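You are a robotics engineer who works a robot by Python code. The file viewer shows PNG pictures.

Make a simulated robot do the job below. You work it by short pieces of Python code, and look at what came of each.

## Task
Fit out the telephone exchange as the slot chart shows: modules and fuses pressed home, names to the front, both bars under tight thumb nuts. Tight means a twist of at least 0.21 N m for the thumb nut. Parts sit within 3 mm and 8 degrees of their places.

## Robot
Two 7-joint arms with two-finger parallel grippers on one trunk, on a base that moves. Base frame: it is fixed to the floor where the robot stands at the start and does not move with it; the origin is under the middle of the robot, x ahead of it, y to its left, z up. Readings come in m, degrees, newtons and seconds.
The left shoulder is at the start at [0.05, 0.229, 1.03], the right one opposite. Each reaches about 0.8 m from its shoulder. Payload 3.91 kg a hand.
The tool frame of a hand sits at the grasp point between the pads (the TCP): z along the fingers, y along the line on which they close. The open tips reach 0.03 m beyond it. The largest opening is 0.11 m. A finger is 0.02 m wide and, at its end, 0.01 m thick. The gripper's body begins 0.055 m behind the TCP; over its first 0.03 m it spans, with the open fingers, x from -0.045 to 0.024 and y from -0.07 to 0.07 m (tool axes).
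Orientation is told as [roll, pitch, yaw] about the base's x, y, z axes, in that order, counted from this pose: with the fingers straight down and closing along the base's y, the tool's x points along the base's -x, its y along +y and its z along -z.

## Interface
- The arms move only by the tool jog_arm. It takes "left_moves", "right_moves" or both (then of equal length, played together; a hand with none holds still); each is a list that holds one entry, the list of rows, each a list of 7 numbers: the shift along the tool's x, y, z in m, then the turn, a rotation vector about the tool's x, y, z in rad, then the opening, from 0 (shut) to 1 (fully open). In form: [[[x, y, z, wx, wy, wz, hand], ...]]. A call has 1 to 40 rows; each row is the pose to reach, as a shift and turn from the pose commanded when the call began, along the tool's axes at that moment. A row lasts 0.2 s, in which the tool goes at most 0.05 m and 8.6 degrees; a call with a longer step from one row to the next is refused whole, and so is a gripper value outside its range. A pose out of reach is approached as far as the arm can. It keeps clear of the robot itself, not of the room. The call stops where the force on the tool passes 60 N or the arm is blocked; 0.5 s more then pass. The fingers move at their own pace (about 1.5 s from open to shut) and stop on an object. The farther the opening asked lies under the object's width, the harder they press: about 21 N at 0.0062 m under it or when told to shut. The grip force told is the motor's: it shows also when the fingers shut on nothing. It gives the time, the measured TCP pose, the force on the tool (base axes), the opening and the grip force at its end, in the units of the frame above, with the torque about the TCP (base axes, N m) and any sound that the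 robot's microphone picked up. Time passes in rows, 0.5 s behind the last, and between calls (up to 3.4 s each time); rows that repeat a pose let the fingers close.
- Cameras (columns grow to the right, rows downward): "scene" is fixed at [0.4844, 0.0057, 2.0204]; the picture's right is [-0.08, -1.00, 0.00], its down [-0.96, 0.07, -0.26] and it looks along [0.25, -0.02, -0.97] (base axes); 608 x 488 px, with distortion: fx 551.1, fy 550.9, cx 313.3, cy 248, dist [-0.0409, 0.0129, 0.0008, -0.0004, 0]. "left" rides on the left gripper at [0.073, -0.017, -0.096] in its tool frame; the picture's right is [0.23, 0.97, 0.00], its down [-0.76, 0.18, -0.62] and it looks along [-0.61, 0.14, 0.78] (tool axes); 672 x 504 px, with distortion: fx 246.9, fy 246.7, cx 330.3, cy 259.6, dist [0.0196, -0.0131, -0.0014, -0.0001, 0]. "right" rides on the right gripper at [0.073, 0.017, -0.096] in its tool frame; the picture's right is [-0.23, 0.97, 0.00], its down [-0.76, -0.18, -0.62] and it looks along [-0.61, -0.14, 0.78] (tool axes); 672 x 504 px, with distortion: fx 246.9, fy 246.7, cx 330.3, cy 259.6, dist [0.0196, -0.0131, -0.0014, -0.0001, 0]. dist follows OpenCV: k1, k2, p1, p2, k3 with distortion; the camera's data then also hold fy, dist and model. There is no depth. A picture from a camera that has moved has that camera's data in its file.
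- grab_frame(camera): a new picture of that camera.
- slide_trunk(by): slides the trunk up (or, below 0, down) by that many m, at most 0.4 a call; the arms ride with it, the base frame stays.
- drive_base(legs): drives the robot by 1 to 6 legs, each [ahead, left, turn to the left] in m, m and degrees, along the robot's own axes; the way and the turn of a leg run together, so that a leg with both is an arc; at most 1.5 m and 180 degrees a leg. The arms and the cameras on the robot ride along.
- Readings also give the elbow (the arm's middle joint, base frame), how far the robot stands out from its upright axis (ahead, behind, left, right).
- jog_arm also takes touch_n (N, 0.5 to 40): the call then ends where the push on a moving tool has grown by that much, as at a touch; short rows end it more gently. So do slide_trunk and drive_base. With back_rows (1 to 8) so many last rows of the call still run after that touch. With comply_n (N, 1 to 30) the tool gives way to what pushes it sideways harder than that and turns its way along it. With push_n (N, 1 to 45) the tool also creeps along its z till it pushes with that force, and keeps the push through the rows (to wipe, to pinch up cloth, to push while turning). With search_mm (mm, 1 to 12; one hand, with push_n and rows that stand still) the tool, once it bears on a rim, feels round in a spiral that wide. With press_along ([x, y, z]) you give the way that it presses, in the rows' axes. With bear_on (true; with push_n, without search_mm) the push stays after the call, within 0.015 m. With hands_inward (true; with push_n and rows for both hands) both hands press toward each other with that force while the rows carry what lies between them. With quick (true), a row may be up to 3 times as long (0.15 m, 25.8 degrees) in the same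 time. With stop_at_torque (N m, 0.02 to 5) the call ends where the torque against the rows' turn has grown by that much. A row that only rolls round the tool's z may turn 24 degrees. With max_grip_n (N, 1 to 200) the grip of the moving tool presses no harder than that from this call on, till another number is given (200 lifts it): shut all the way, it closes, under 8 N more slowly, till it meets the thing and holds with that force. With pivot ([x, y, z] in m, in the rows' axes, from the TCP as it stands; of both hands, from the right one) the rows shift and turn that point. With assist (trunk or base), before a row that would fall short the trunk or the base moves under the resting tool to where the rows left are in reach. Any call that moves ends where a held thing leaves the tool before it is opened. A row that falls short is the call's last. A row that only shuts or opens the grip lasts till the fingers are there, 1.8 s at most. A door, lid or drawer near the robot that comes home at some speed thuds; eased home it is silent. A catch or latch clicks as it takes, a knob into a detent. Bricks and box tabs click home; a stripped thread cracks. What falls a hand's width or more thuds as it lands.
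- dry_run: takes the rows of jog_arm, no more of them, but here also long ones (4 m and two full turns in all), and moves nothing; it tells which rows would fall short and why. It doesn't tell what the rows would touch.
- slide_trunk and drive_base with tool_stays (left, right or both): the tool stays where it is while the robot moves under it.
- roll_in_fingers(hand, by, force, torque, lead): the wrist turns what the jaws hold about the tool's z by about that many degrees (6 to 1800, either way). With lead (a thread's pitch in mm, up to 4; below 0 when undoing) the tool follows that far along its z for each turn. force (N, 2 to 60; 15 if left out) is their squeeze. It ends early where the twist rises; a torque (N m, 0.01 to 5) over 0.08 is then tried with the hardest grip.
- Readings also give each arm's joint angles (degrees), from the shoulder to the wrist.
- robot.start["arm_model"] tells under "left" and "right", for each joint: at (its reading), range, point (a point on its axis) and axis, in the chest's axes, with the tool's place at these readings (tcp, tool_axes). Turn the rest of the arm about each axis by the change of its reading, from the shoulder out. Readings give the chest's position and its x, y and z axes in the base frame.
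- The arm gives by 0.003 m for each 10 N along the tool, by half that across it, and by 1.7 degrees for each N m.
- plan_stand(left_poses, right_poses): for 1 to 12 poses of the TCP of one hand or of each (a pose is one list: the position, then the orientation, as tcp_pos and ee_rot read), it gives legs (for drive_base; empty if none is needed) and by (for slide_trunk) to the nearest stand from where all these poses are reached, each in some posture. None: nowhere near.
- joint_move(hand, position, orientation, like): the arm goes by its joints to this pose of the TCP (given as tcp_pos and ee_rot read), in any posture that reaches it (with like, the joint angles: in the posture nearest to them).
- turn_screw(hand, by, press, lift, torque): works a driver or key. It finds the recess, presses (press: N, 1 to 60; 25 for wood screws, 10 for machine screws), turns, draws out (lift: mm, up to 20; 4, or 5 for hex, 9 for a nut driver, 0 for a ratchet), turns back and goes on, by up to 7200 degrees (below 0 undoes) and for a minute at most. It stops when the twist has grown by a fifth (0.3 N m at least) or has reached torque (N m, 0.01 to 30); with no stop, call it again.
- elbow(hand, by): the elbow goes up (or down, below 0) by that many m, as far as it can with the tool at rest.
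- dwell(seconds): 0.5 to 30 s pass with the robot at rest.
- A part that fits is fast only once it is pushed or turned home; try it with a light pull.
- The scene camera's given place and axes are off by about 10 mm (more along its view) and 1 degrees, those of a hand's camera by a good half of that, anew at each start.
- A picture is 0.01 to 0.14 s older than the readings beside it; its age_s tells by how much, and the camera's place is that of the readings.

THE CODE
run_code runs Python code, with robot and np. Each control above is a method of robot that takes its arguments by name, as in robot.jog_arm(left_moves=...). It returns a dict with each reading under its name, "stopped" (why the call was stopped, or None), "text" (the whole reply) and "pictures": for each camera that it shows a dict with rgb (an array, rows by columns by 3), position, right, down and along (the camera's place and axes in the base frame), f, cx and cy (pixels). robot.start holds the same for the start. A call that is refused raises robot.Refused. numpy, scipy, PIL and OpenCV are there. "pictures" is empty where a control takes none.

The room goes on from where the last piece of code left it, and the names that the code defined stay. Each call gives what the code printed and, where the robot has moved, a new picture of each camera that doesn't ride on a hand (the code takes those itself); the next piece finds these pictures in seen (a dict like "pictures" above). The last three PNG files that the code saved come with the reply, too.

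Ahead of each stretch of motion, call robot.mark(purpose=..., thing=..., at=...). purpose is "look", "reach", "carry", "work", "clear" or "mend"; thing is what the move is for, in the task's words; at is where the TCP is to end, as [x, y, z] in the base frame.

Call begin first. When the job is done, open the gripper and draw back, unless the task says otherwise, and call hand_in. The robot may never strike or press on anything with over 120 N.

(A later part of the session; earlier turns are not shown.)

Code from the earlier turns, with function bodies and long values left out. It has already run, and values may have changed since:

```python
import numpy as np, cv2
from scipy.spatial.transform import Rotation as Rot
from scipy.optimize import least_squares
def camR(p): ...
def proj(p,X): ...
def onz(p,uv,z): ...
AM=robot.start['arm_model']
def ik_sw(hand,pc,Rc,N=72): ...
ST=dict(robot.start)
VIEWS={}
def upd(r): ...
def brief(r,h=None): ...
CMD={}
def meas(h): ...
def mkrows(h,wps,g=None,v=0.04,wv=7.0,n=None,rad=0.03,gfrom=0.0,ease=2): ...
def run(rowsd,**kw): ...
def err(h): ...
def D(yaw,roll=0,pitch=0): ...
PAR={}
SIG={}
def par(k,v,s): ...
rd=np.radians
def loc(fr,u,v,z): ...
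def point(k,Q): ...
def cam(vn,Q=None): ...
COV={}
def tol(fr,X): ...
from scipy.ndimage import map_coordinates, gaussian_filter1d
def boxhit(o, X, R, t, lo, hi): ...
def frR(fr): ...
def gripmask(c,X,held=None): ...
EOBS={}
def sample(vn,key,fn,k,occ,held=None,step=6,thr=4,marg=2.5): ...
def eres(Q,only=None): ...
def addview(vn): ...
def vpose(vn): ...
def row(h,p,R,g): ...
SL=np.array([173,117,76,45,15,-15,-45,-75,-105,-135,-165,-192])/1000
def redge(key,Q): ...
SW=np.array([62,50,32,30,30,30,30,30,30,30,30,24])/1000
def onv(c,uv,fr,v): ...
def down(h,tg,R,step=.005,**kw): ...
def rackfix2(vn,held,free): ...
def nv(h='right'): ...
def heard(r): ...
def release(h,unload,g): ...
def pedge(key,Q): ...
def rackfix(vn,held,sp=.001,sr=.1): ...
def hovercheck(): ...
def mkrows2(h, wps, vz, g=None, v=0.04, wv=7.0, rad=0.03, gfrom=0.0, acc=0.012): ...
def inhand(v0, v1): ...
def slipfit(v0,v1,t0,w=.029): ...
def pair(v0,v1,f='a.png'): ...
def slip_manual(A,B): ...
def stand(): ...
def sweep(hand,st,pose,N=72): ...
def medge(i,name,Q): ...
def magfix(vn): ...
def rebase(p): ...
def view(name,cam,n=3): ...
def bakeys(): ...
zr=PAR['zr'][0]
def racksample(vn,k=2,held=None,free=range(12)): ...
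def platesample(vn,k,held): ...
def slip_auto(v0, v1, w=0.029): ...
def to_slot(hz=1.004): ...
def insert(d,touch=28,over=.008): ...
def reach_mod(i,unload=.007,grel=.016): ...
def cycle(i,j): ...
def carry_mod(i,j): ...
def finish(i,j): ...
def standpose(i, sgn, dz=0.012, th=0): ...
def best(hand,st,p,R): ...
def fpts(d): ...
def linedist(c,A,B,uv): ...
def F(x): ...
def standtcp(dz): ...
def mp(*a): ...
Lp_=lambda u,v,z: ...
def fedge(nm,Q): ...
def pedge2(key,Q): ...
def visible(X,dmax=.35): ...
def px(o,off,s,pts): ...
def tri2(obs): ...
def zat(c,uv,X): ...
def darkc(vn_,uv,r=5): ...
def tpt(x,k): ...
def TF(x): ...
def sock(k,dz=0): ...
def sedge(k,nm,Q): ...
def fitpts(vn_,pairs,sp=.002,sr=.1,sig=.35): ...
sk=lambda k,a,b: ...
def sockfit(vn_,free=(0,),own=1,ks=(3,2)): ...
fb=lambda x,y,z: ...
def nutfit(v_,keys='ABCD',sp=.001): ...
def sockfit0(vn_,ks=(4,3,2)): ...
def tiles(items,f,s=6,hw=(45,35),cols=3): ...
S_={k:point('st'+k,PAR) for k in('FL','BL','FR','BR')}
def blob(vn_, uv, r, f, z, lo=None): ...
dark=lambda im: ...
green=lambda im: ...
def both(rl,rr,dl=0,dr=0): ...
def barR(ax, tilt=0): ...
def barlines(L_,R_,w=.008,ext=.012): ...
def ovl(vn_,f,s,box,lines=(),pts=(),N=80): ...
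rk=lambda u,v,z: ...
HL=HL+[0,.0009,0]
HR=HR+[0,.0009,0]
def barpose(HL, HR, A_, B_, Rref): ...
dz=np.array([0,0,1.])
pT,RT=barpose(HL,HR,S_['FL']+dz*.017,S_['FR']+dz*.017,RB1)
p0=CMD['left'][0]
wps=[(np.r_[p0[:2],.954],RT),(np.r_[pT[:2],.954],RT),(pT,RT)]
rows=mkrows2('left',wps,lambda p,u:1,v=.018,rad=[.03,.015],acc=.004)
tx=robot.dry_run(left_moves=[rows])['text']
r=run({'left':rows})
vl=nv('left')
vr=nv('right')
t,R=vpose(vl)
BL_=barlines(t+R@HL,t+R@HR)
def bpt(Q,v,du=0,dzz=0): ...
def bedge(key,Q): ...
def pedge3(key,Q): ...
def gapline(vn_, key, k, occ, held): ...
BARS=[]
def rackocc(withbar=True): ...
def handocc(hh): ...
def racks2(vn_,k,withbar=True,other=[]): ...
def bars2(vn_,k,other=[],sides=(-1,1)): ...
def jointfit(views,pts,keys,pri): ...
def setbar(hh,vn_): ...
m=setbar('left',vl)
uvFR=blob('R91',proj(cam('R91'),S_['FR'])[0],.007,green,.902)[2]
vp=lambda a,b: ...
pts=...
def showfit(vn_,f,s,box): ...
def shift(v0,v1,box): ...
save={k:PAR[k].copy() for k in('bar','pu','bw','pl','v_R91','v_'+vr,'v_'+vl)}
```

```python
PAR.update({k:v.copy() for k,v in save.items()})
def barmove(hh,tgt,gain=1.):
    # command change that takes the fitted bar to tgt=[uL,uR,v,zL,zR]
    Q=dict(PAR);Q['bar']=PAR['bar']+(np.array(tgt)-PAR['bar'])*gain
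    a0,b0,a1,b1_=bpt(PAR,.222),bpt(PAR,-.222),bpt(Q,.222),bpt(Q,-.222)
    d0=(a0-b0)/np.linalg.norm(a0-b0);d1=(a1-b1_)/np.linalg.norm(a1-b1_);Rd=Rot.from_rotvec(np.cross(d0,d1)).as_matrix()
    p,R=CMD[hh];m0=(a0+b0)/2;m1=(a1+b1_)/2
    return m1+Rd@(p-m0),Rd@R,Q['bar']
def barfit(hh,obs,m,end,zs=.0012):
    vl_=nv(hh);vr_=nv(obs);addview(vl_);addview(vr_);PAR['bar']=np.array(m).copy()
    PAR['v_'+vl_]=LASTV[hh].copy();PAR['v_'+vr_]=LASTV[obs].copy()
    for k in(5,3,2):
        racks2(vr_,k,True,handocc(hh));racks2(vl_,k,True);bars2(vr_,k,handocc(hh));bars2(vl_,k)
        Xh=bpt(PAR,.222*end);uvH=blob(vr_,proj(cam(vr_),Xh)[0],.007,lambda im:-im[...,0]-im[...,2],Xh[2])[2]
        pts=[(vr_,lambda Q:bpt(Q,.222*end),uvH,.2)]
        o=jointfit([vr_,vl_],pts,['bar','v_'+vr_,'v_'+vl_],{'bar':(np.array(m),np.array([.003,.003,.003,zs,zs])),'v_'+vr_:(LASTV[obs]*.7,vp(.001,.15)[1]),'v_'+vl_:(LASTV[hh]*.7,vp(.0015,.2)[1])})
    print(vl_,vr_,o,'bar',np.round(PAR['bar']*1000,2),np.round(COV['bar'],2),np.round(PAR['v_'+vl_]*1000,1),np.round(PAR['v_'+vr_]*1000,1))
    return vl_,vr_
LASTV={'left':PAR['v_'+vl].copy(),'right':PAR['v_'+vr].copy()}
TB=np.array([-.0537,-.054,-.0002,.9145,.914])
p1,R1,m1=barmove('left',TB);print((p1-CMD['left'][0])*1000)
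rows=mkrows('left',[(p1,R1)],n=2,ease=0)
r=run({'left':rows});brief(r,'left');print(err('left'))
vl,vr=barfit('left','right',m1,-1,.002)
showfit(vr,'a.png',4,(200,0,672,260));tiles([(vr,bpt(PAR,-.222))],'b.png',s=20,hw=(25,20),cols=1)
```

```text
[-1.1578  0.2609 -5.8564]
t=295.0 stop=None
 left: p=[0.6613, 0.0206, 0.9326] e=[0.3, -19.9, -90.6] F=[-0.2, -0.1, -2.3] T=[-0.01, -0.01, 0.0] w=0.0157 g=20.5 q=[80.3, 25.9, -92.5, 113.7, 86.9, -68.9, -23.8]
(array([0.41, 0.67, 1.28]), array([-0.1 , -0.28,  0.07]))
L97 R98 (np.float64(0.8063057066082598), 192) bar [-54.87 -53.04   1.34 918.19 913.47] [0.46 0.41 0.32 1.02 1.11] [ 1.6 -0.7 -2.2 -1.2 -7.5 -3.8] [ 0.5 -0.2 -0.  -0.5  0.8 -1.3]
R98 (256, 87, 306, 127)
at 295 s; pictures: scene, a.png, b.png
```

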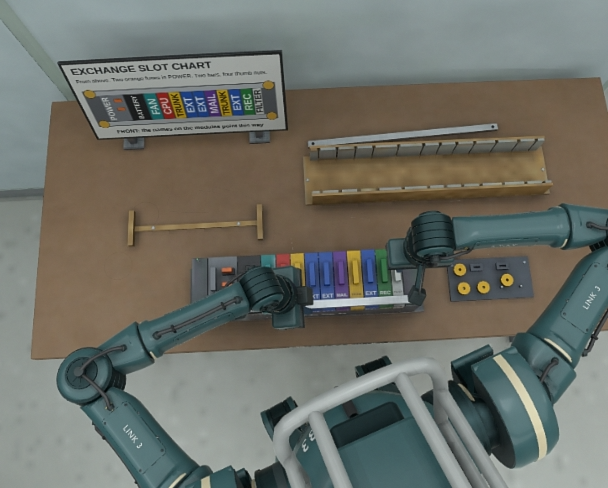

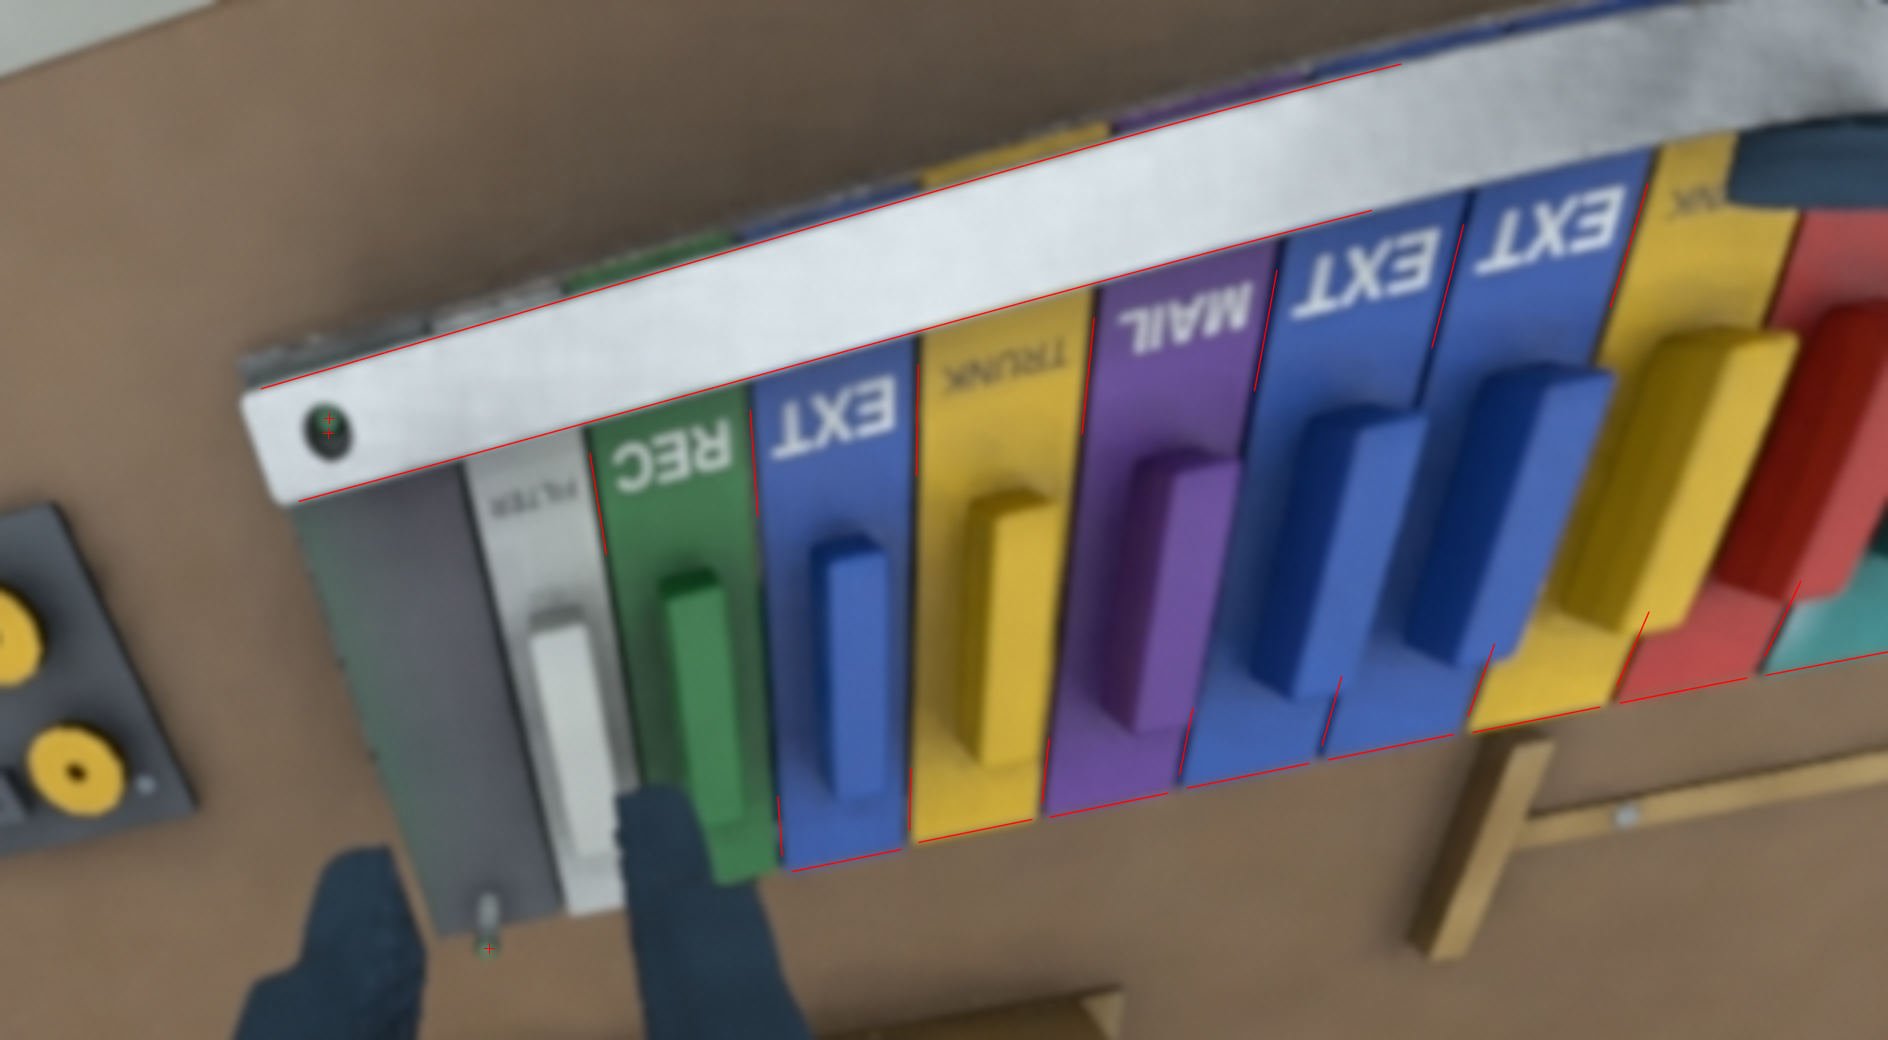

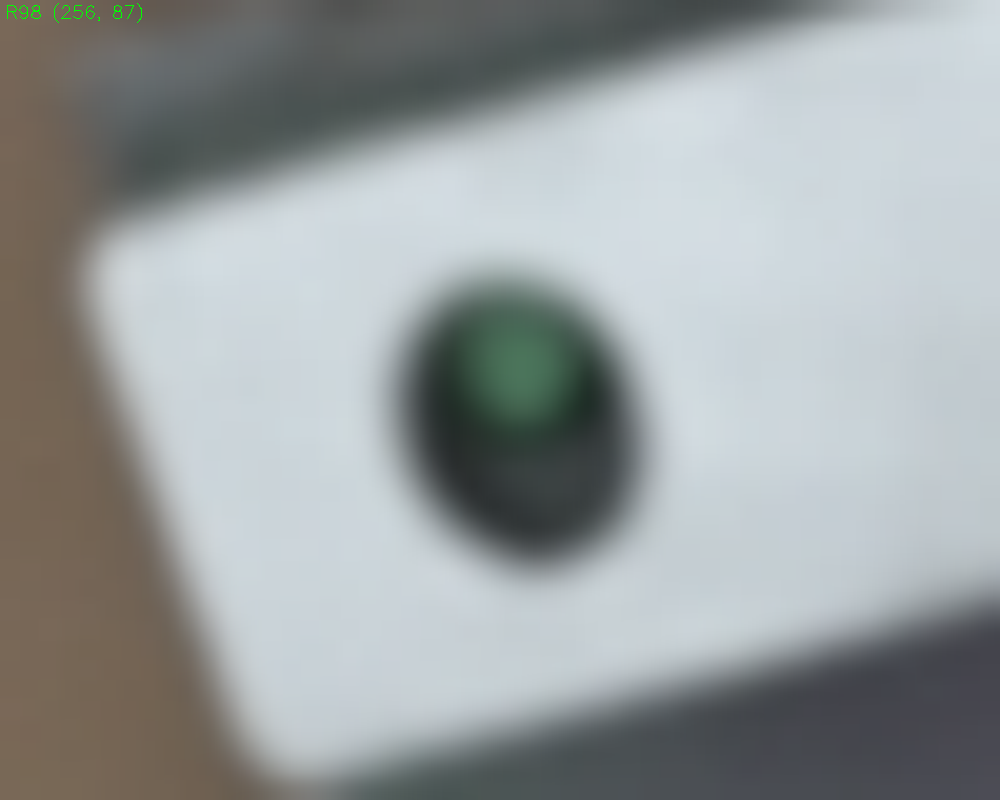

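```python
LASTV['right']=PAR['v_'+vr].copy()
TB=np.array([-.0537,-.054,-.0002,PAR['bar'][3]-.004,PAR['bar'][4]-.0005])
p1,R1,m1=barmove('left',TB,.7);print((p1-CMD['left'][0])*1000)
zt=(m1[3]+m1[4])/2-.8925
rows=[row('left',p1,R1,0.)]+[row('left',p1-dz*s,R1,0.) for s in np.linspace(0,zt,9)[1:]]
robot.mark(purpose='carry',thing='first bar',at=(p1-dz*zt).tolist())
z0=meas('left')[0][2];zb0=PAR['bar'][3:].mean()
r=run({'left':rows},touch_n=5);brief(r,'left');heard(r)
zb=zb0+meas('left')[0][2]-z0;print('bar top',zb)
vl,vr=barfit('left','right',np.r_[m1[:3],zb,zb],-1,.004)
showfit(vr,'a.png',4,(200,0,672,260));tiles([(vr,bpt(PAR,-.222))],'b.png',s=20,hw=(25,20),cols=1);showfit(vl,'c.png',3,(200,0,672,350))
```

```text
[ 0.0738 -0.9882 -1.6059]
t=296.8 stop=stopped in row 6 (left hand): the force on the tool changed by as much as was asked; the commanded pose now lies on the row's line, as far along as the tool got
 left: p=[0.6617, 0.0205, 0.9216] e=[0.3, -20.5, -90.6] F=[0.5, 0.9, -1.7] T=[-0.08, 0.0, -0.01] w=0.0157 g=20.6 q=[78.9, 25.8, -93.1, 113.1, 85.8, -67.8, -24.3]
bar top 0.9048317394423427
L99 R100 (np.float64(0.4338074716831604), 192) bar [-53.85 -53.22  -0.72 898.3  906.56] [0.42 0.42 0.33 1.08 1.27] [ 0.7 -2.7 -1.   1.5 -5.4  2.4] [ 0.7 -0.2 -0.3 -0.1  0.9 -2.9]
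R100 (254, 86, 304, 126)
at 297 s; pictures: scene, a.png, b.png, c.png
```

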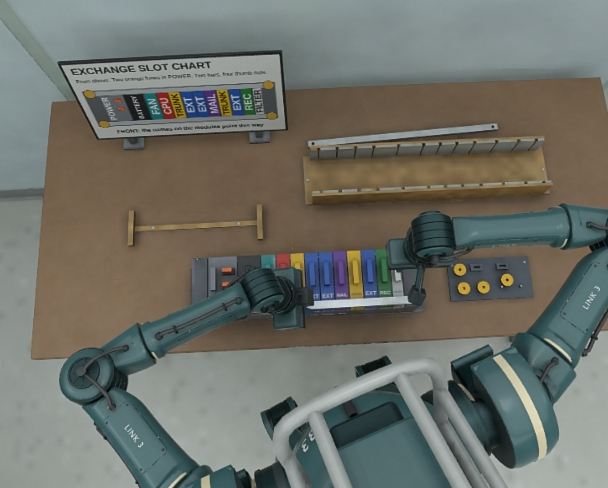

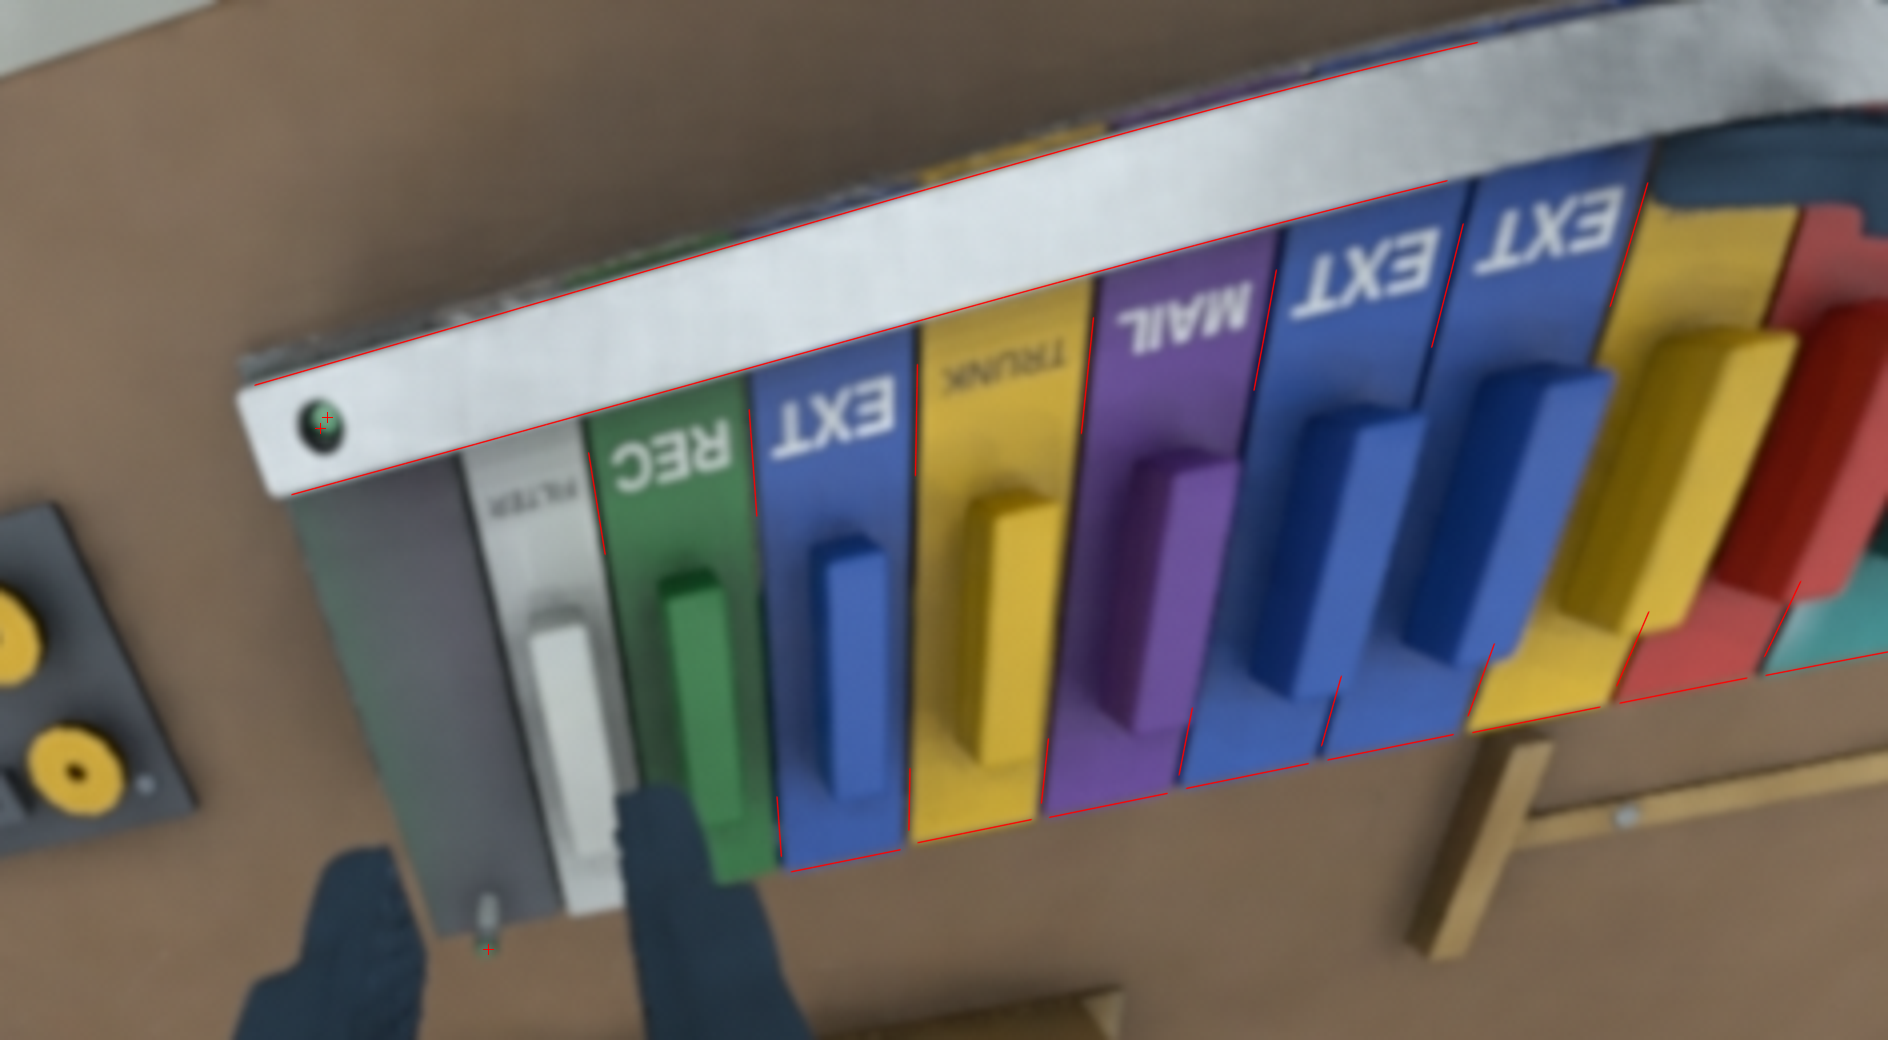

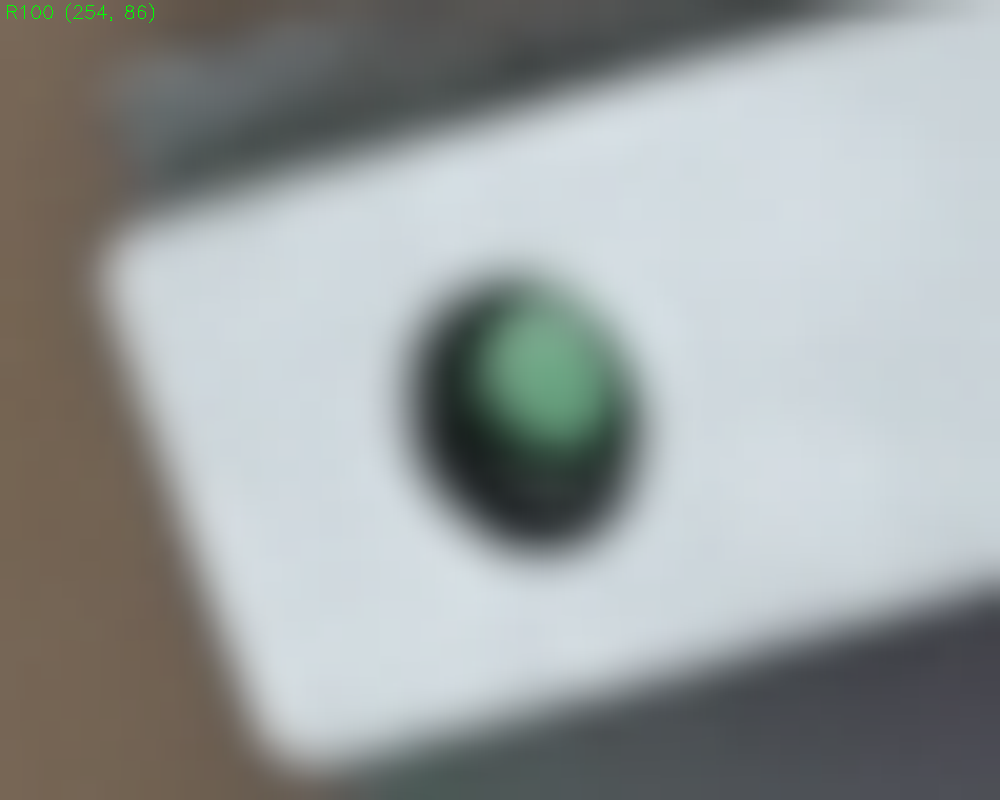

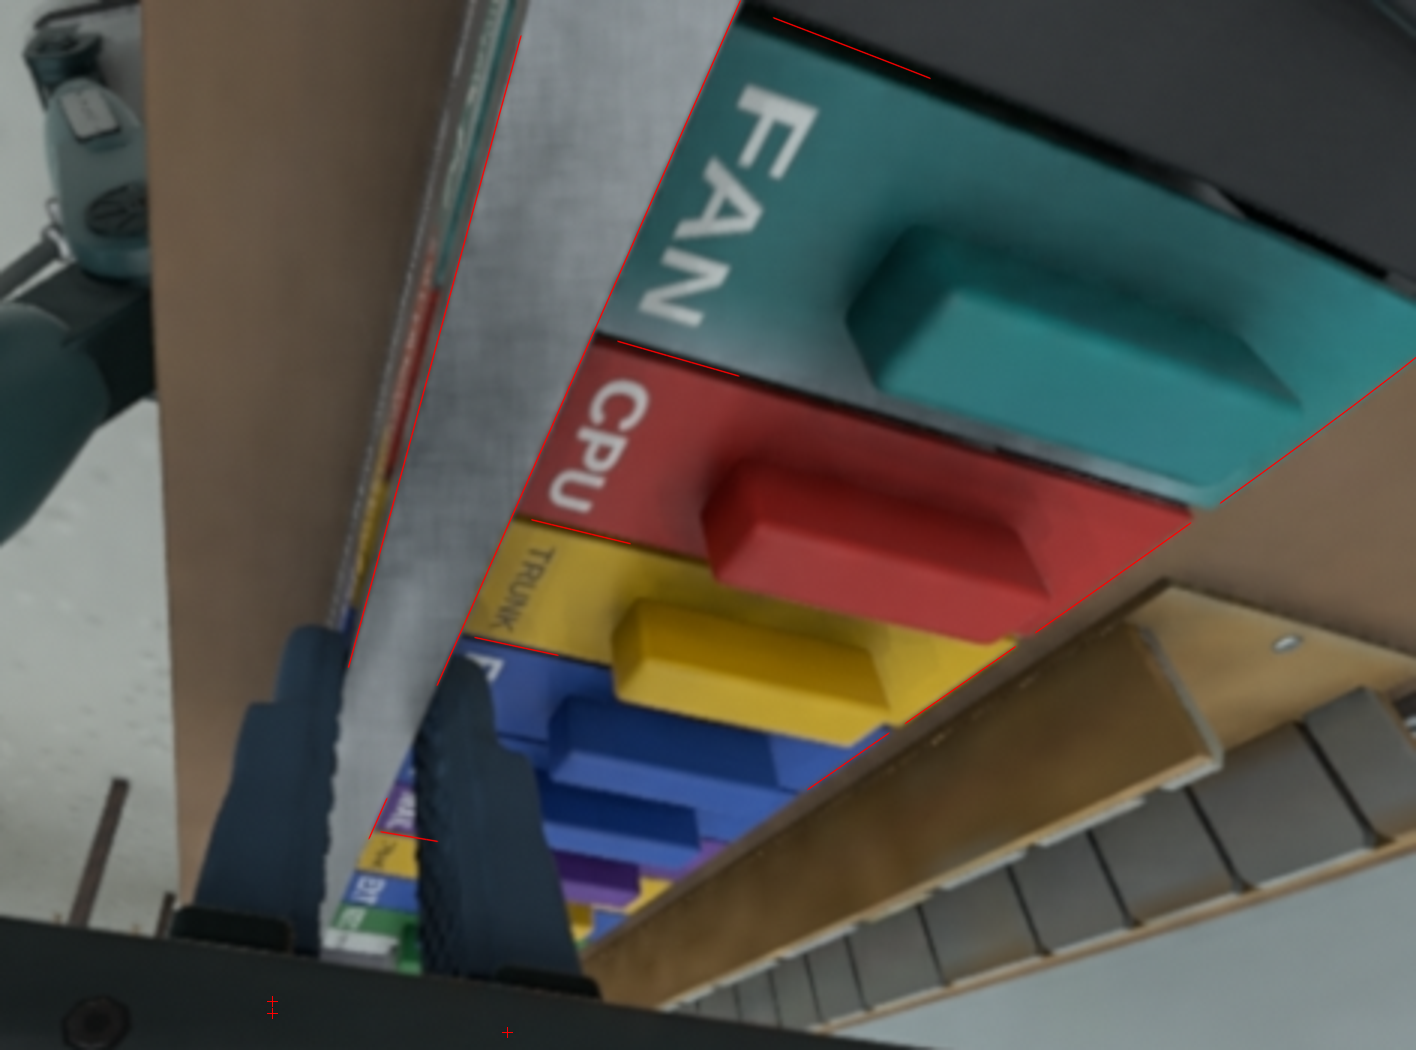

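```python
TB=np.array([-.0538,-.0541,-.0001,PAR['bar'][3]+.0005,PAR['bar'][4]-.003])
p1,R1,m1=barmove('left',TB,.8);print((p1-CMD['left'][0])*1000)
zt=(m1[3]+m1[4])/2-.8915
rows=[row('left',p1,R1,0.)]+[row('left',p1-dz*s,R1,0.) for s in np.linspace(0,zt,5)[1:]]
z0=meas('left')[0][2];zb0=PAR['bar'][3:].mean()
r=run({'left':rows},touch_n=6);brief(r,'left');heard(r)
zb=zb0+meas('left')[0][2]-z0;print('bar top',zb)
vl,vr=barfit('left','right',np.r_[m1[:3],zb,zb],-1,.005)
showfit(vr,'a.png',4,(200,0,672,260));tiles([(vr,bpt(PAR,-.222))],'b.png',s=20,hw=(25,20),cols=1)
```

```text
[-0.315   0.3787 -0.9488]
t=298.7 stop=stopped in row 5 (left hand): the force on the tool changed by as much as was asked; the commanded pose now lies on the row's line, as far along as the tool got
 left: p=[0.6609, 0.0196, 0.9112] e=[0.2, -19.9, -90.7] F=[-0.6, -0.4, -0.5] T=[-0.01, -0.02, -0.07] w=0.0157 g=20.9 q=[78.2, 25.4, -93.9, 112.7, 84.5, -67.5, -24.3]
bar top 0.8920323451342906
L101 R102 (np.float64(0.4662784916888409), 197) bar [-53.71 -53.91  -0.69 891.21 895.69] [0.42 0.41 0.32 1.14 1.36] [ 1.3 -2.2  0.2  3.4 -8.4  3.3] [ 0.5 -0.2 -0.2 -0.2  1.1 -3.2]
R102 (256, 83, 306, 123)
at 299 s; pictures: scene, a.png, b.png
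```

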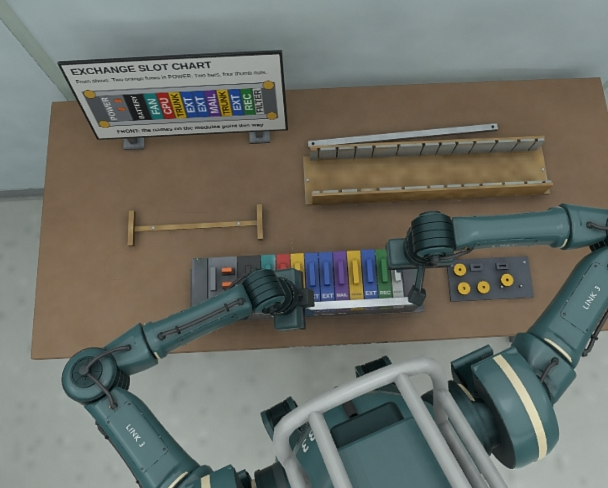

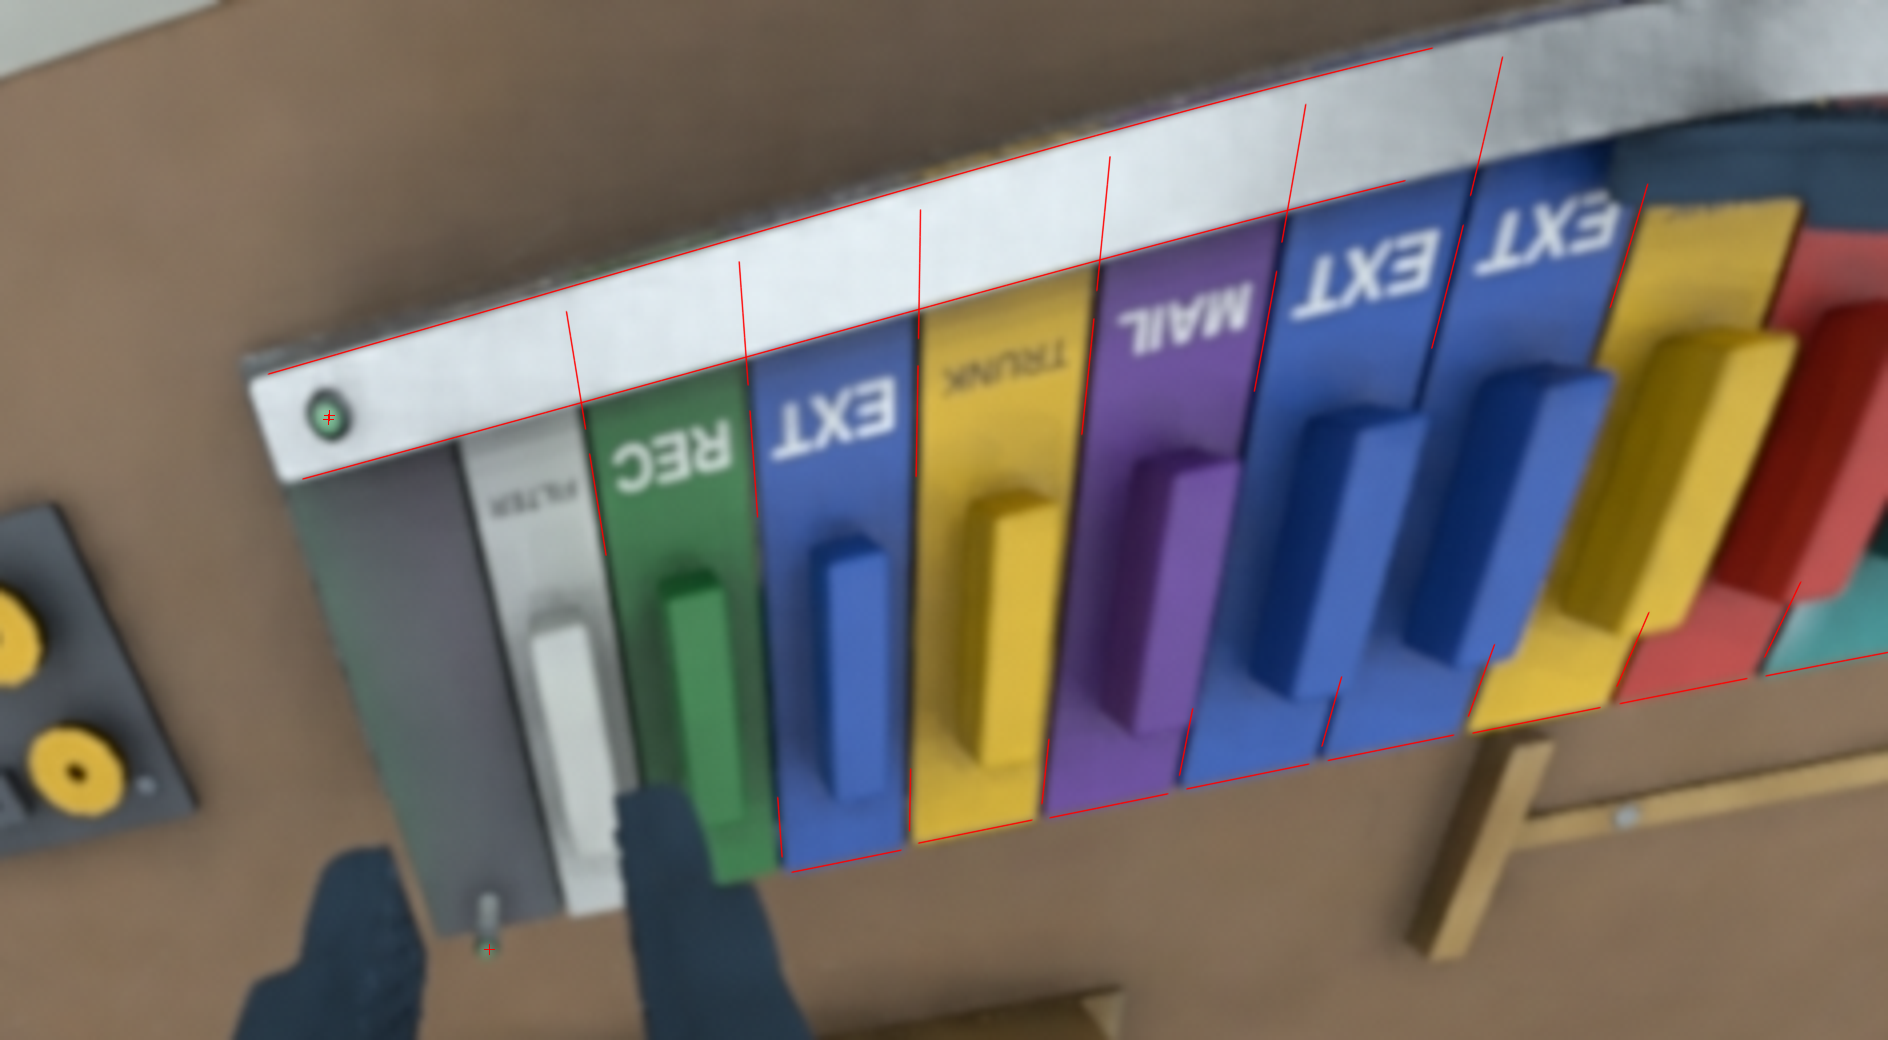

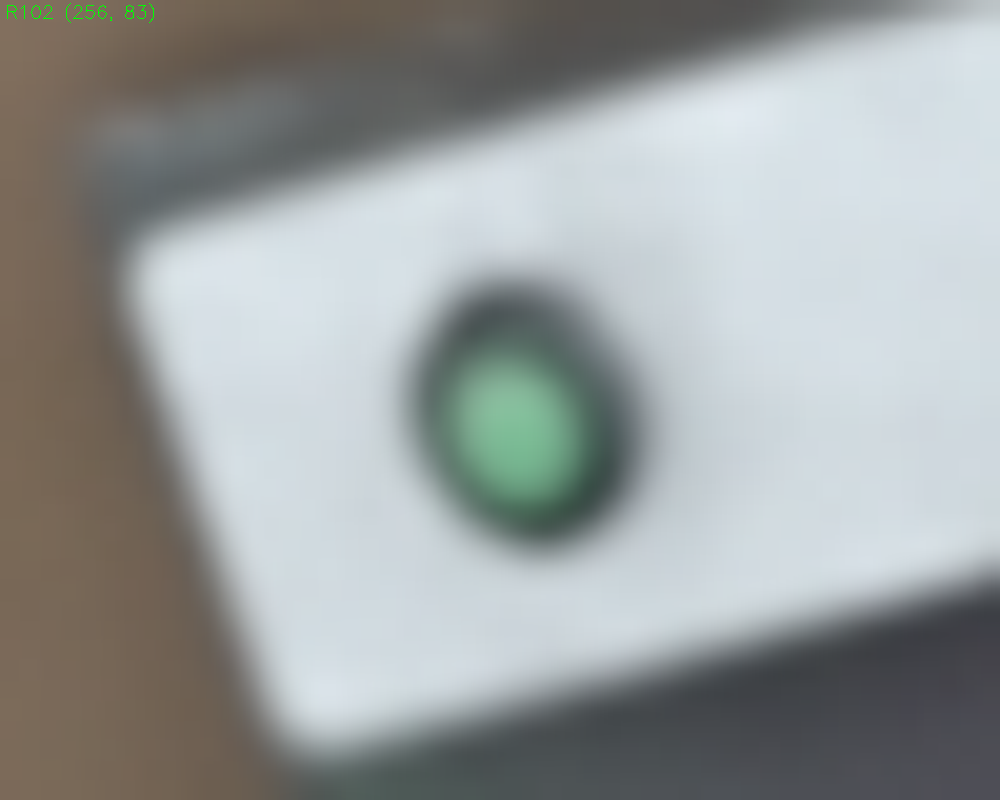

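```python
robot.mark(purpose='clear',thing='first bar',at=[.70,.25,1.0])
r=run({'left':[row('left',CMD['left'][0]+dz*.0005,CMD['left'][1],.028/.11)]});brief(r,'left');heard(r)
vl,vr=barfit('left','right',np.r_[m1[:3],.890,.890],-1,.005)
showfit(vr,'a.png',4,(200,0,672,260));tiles([(vr,bpt(PAR,-.222))],'b.png',s=20,hw=(25,20),cols=1)
```

```text
t=299.2 stop=None
 left: p=[0.6609, 0.0196, 0.9112] e=[0.2, -19.9, -90.7] F=[0.5, -0.7, 0.3] T=[0.03, -0.01, 0.01] w=0.0277 g=0.0 q=[78.2, 25.4, -93.9, 112.7, 84.5, -67.5, -24.3]
L103 R104 (np.float64(0.39616540672492395), 209) bar [-53.62 -53.39  -0.53 888.49 892.26] [0.41 0.21 0.31 1.14 1.24] [ 1.4 -2.2  0.4  2.8 -6.6  3.1] [ 0.6 -0.2 -0.3 -0.   0.9 -3. ]
R104 (257, 83, 307, 123)
at 299 s; pictures: scene, a.png, b.png
```

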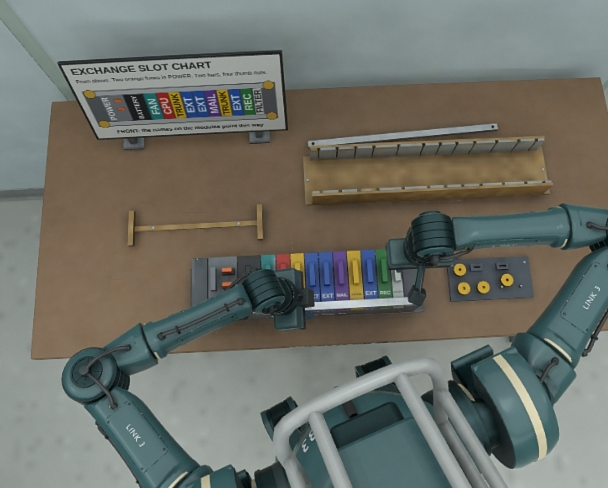

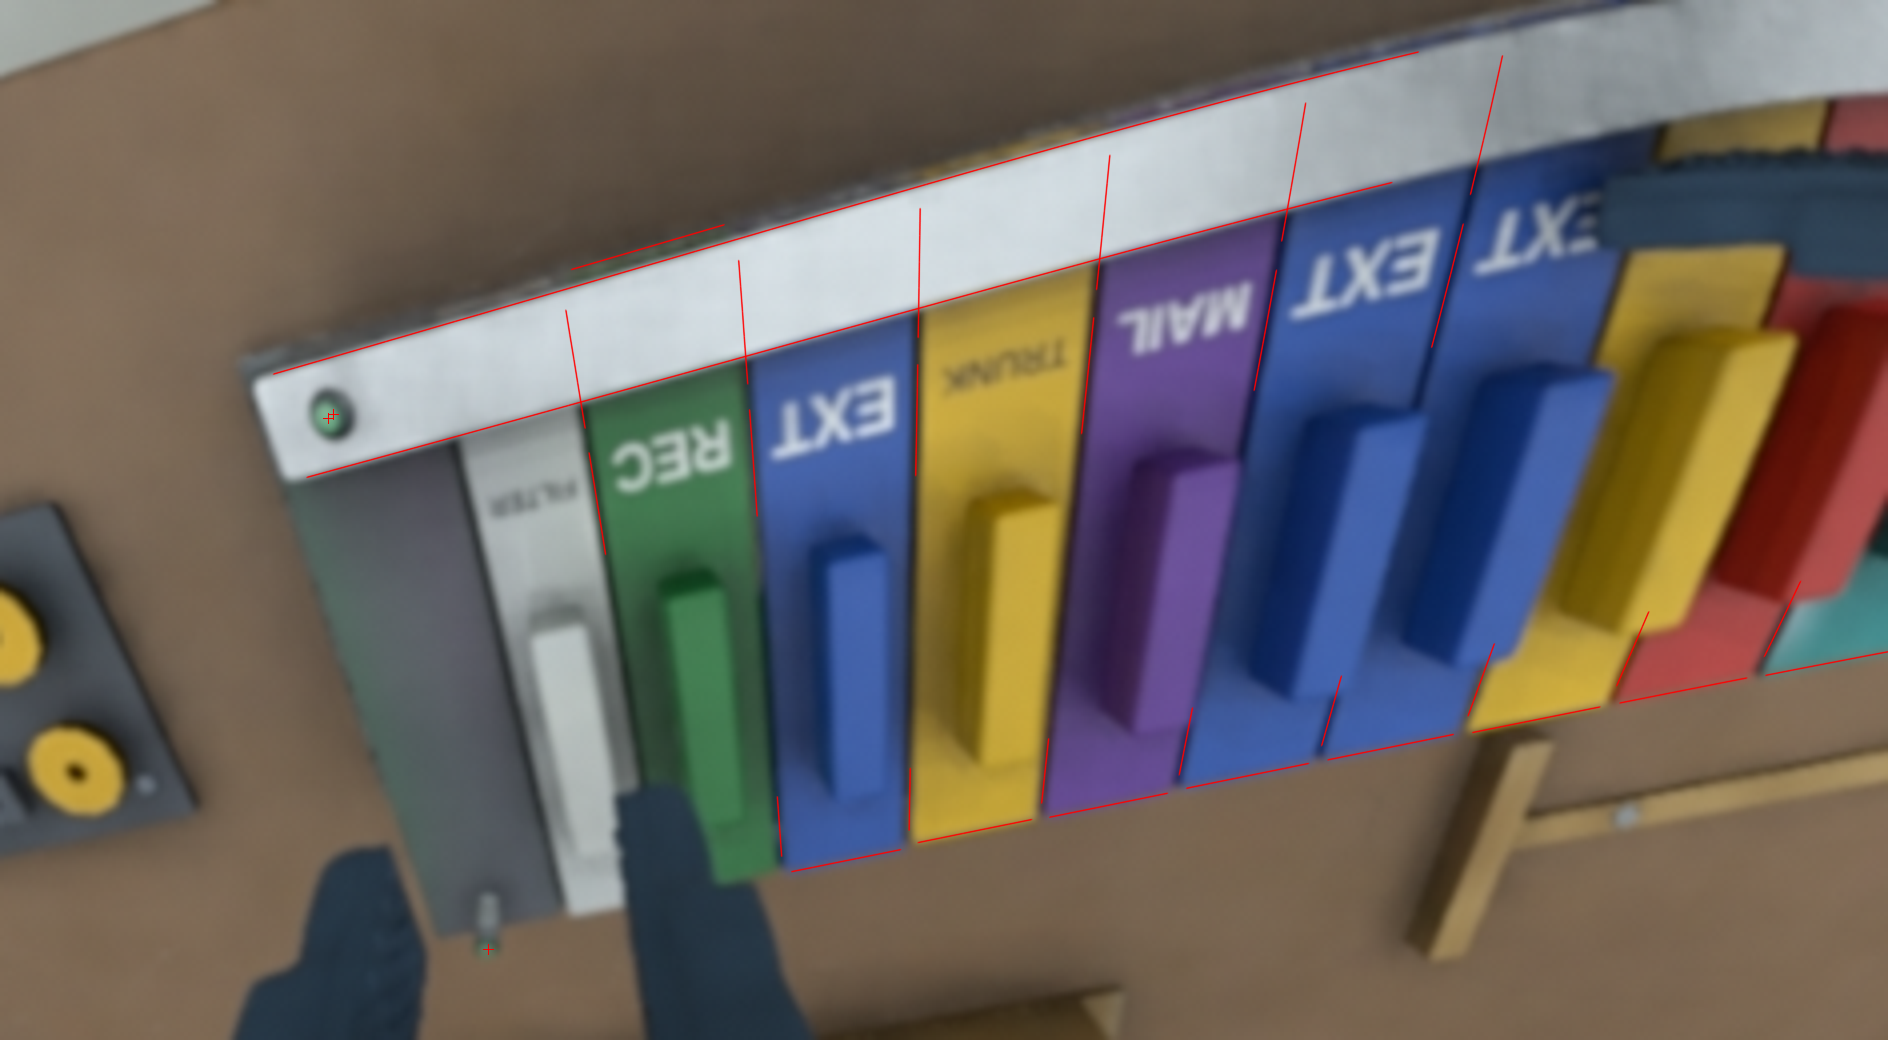

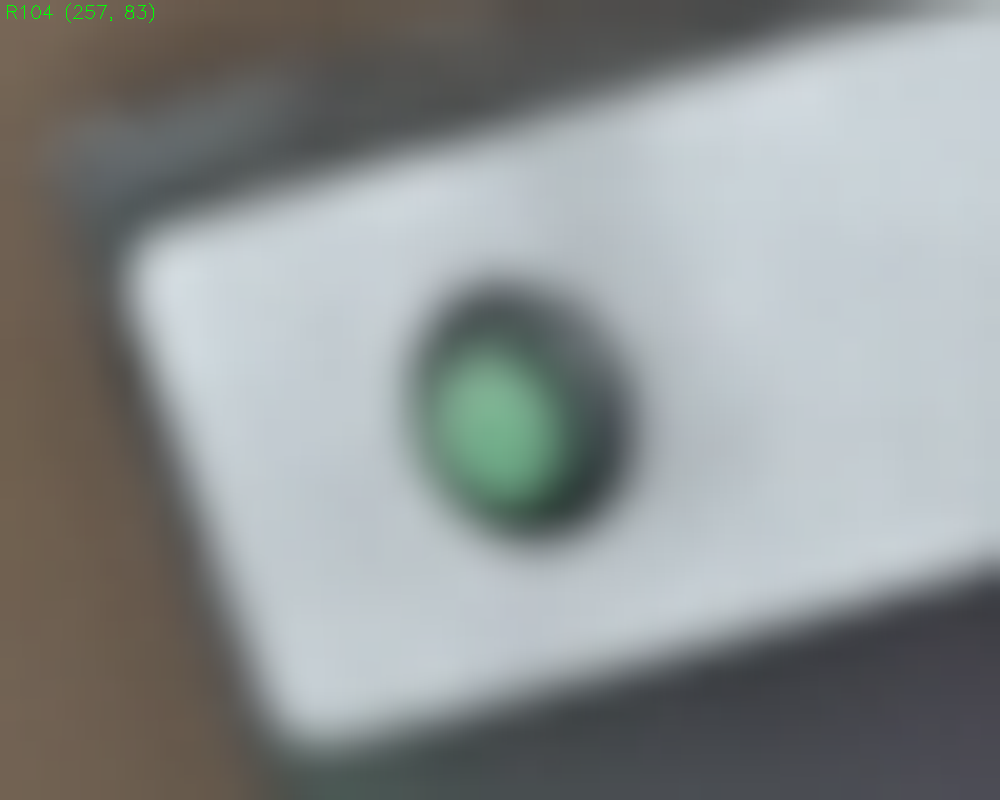

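```python
BARS.append(np.array([-.0538,-.0538,-.0004,.890,.890]))
def marg(hand,st_,p,R):
    bx,by,hh,z=st_;Rb=Rot.from_euler('z',hh,degrees=True).as_matrix()
    q,m,el=ik_sw(hand,Rb.T@(np.array(p)-[bx,by,z]),Rb.T@R,36)
    if len(q)==0:return -99
    lo,hi=np.array(AM[hand]['range']).T;mm=np.minimum(q-lo,hi-q)[:,:6].min(1)
    ok=(q[:,0]>40)&(q[:,2]<-50)&(np.sign(q[:,5])==(1 if hand=='right' else -1))
    return int(np.where(ok,mm,-98).max())
b2R=np.array([1.0886,-0.4715,0.79]);b2L=np.array([1.07,-.028,.79]);b2=(b2L+b2R)/2
PB=[b2+[0,0,.02],b2+[0,0,.17],[.92,-.12,.96],[.77,.011,.955],[.77,.011,.912]]
for s_ in[(.338,-.082,hh,z) for hh in(32,36,40,44) for z in(1.17,1.1)]+[(.36,-.082,32,1.17),(.36,-.082,36,1.17),(.37,-.05,32,1.17)]:
    print(s_,[marg('right',s_,p,D(-91)) for p in PB],[marg('left',s_,p,D(-1)) for p in([.72,.23,1.0],[.78,.23,1.0],[.83,.23,1.0])])
PN=[S_[k]+[0,0,.02] for k in S_]+[S_['FR']+[0,0,.06],[.69,-.34,.815],[.69,-.34,.96],[.704,-.441,.815]]
res=[]
for bx in(.24,.27,.30,.33):
  for by in(-.05,0,.05,.1):
    for hh in(0,10,20,30):
      for z in(1.17,1.25):
        ms=[marg('right',(bx,by,hh,z),p,D(-91)) for p in PN];res.append((min(ms),(bx,by,hh,z),ms))
res.sort(key=lambda x:-x[0]);print(*res[:14],sep='\n')
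print(ST['robot x, y, heading'],ST['stands out'])
```

```text
(0.338, -0.082, 32, 1.17) [25, 31, 31, 32, 33] [36, 32, 22]
(0.338, -0.082, 32, 1.1) [38, 24, 25, 32, 31] [31, 30, 20]
(0.338, -0.082, 36, 1.17) [34, 33, 32, 28, 29] [35, 26, 13]
(0.338, -0.082, 36, 1.1) [40, 26, 25, 28, 28] [33, 24, 10]
(0.338, -0.082, 40, 1.17) [41, 30, 28, 24, 25] [31, 20, 0]
(0.338, -0.082, 40, 1.1) [38, 23, 21, 25, 24] [29, 19, -99]
(0.338, -0.082, 44, 1.17) [46, 31, 27, 21, 22] [26, 13, -99]
(0.338, -0.082, 44, 1.1) [40, 20, 20, 21, 20] [25, 11, -99]
(0.36, -0.082, 32, 1.17) [41, 31, 30, 28, 29] [35, 35, 27]
(0.36, -0.082, 36, 1.17) [47, 33, 32, 24, 26] [37, 30, 20]
(0.37, -0.05, 32, 1.17) [46, 32, 32, 21, 23] [37, 35, 27]
(21, (0.24, 0.1, 20, 1.25), [38, 35, 24, 43, 21, 56, 42, 29])
(20, (0.27, 0.1, 10, 1.25), [26, 20, 24, 45, 21, 47, 28, 63])
(18, (0.24, 0.1, 20, 1.17), [38, 35, 19, 34, 18, 27, 36, 47])
(16, (0.24, 0.1, 10, 1.25), [25, 16, 30, 45, 27, 44, 41, 56])
(13, (0.24, 0.1, 30, 1.17), [39, 38, 15, 37, 13, 36, 22, 40])
(12, (0.24, 0.1, 30, 1.25), [39, 40, 20, 28, 17, 23, 28, 12])
(12, (0.27, 0.1, 30, 1.25), [39, 39, 15, 35, 12, 21, 24, 12])
(12, (0.3, 0.05, 10, 1.25), [16, 12, 16, 39, 13, 44, 12, 42])
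(12, (0.33, 0.1, 0, 1.17), [14, 12, 14, 33, 13, 38, 28, 50])
(10, (0.24, 0, 30, 1.25), [33, 30, 14, 20, 11, 10, 26, 23])
(9, (0.24, 0.05, 30, 1.17), [36, 37, 11, 34, 9, 38, 24, 38])
(9, (0.3, 0.1, 0, 1.17), [14, 9, 20, 33, 19, 44, 28, 49])
(8, (0.27, 0.05, 20, 1.17), [30, 28, 10, 31, 8, 35, 26, 45])
(8, (0.27, 0.1, 30, 1.17), [36, 38, 9, 30, 8, 32, 17, 36])
[0.3376, -0.0817, 20.0] [0.412, 0.295, 0.399, 0.562]
at 299 s; pictures: none, as the robot has not moved
```

```python
bc=np.array([*ST['robot x, y, heading'][:2],0]);Rz=lambda a:Rot.from_euler('z',a,degrees=True).as_matrix()
pre=lambda p,R,a:(bc+Rz(-a)@(np.array(p)-bc),Rz(-a)@R)
RB2=barR(b2L-b2R,0)
print(best('left',(.338,-.082,36,1.17),np.array([.715,.2,1.0]),D(-181)),best('right',(.338,-.082,36,1.17),b2+[0,0,.12],RB2))
pl_,Rl_=pre([.715,.2,1.0],D(-181),16);pr_,Rr_=pre(b2+[0,0,.14],RB2,16)
p=CMD['left'][0];Rl0=CMD['left'][1]
rl=mkrows2('left',[(p+[0,.006,.06],Rl0),(pl_,Rl_)],lambda p,u:1,v=.034,rad=.025,acc=.009)
rr=mkrows2('right',[(np.r_[(CMD['right'][0][:2]+pr_[:2])/2,.99],D(-55)),(pr_,Rr_)],lambda p,u:1,v=.036,rad=.1,acc=.009)
rows=both(rl,rr);print(len(rl),len(rr))
tx=robot.dry_run(left_moves=[rows['left']],right_moves=[rows['right']])['text'];print(tx);assert tx.startswith('every row')
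robot.mark(purpose='reach',thing='second bar',at=(b2+[0,0,.02]).tolist())
r=run(rows);brief(r);heard(r)
c0=np.array(ST['robot x, y, heading']);old={hh:CMD[hh] for hh in CMD}
r=upd(robot.drive_base(legs=[[0,0,16]]));brief(r);print(r['robot x, y, heading'],r['chest position'])
def ride(c0,old,dzz=0):
    c1=np.array(ST['robot x, y, heading']);Rd=Rz(c1[2]-c0[2])
    for hh in old: CMD[hh]=(np.r_[c1[:2],dzz]+Rd@(old[hh][0]-np.r_[c0[:2],0]),Rd@old[hh][1]);print(hh,err(hh))
ride(c0,old)
vr=nv('right');vl=nv('left');addview(vr);addview(vl);view('S11','scene',5);print(vr,vl)
ovl(vr,'a.png',2,(0,0,672,504),barlines(b2L,b2R),[b2L,b2R]);ovl(vl,'b.png',2,(0,0,672,504),[],list(S_.values()))
```

```text
[(35, [104, 12, -105, 85, -75, 80, 33], [0.46, 0.35, 1.24]), (25, [97, 14, -96, 85, 97, -86, -146], [0.46, 0.35, 1.21])] [(38, [90, 61, -107, 50, -79, 77, -69], [0.8, -0.35, 1.16]), (38, [90, 61, -107, 50, 101, -77, 111], [0.8, -0.35, 1.16])]
21 19
every row is in reach
t=303.9 stop=None
 left: p=[0.7801, 0.0834, 1.0023] e=[0.0, 0.1, 162.9] F=[-0.8, 0.1, 0.4] T=[0.05, -0.02, 0.04] w=0.0277 g=0.1 q=[90.3, 13.6, -88.4, 84.4, 90.1, -91.6, -146.2]
 right: p=[1.0021, -0.447, 0.9272] e=[-0.1, 0.3, -103.4] F=[0.2, 0.5, 0.3] T=[0.04, 0.02, 0.0] w=0.03 g=0.0 q=[84.7, 61.3, -95.3, 49.7, -85.2, 80.8, -68.6]
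t=305.3 stop=None
 left: p=[0.7179, 0.1979, 1.0016] e=[0.0, -0.1, 178.7] F=[0.2, 0.0, -1.2] T=[0.0, 0.0, 0.01] w=0.0277 g=0.0 q=[90.2, 13.6, -88.4, 84.4, 90.1, -91.6, -146.2]
 right: p=[1.0783, -0.2527, 0.928] e=[-0.1, 0.2, -87.5] F=[0.1, 0.5, -1.1] T=[-0.01, -0.01, -0.03] w=0.03 g=0.1 q=[84.8, 61.2, -95.3, 49.7, -85.2, 80.8, -68.6]
[0.3371, -0.0833, 35.7] [0.3376, -0.0833, 1.1808]
left (array([1.93, 1.48, 1.6 ]), array([ 0. ,  0.1, -0. ]))
right (array([ 0.39,  2.53, -2.  ]), array([0.2 , 0.11, 0.4 ]))
R105 L106
at 305 s; pictures: scene, a.png, b.png
```

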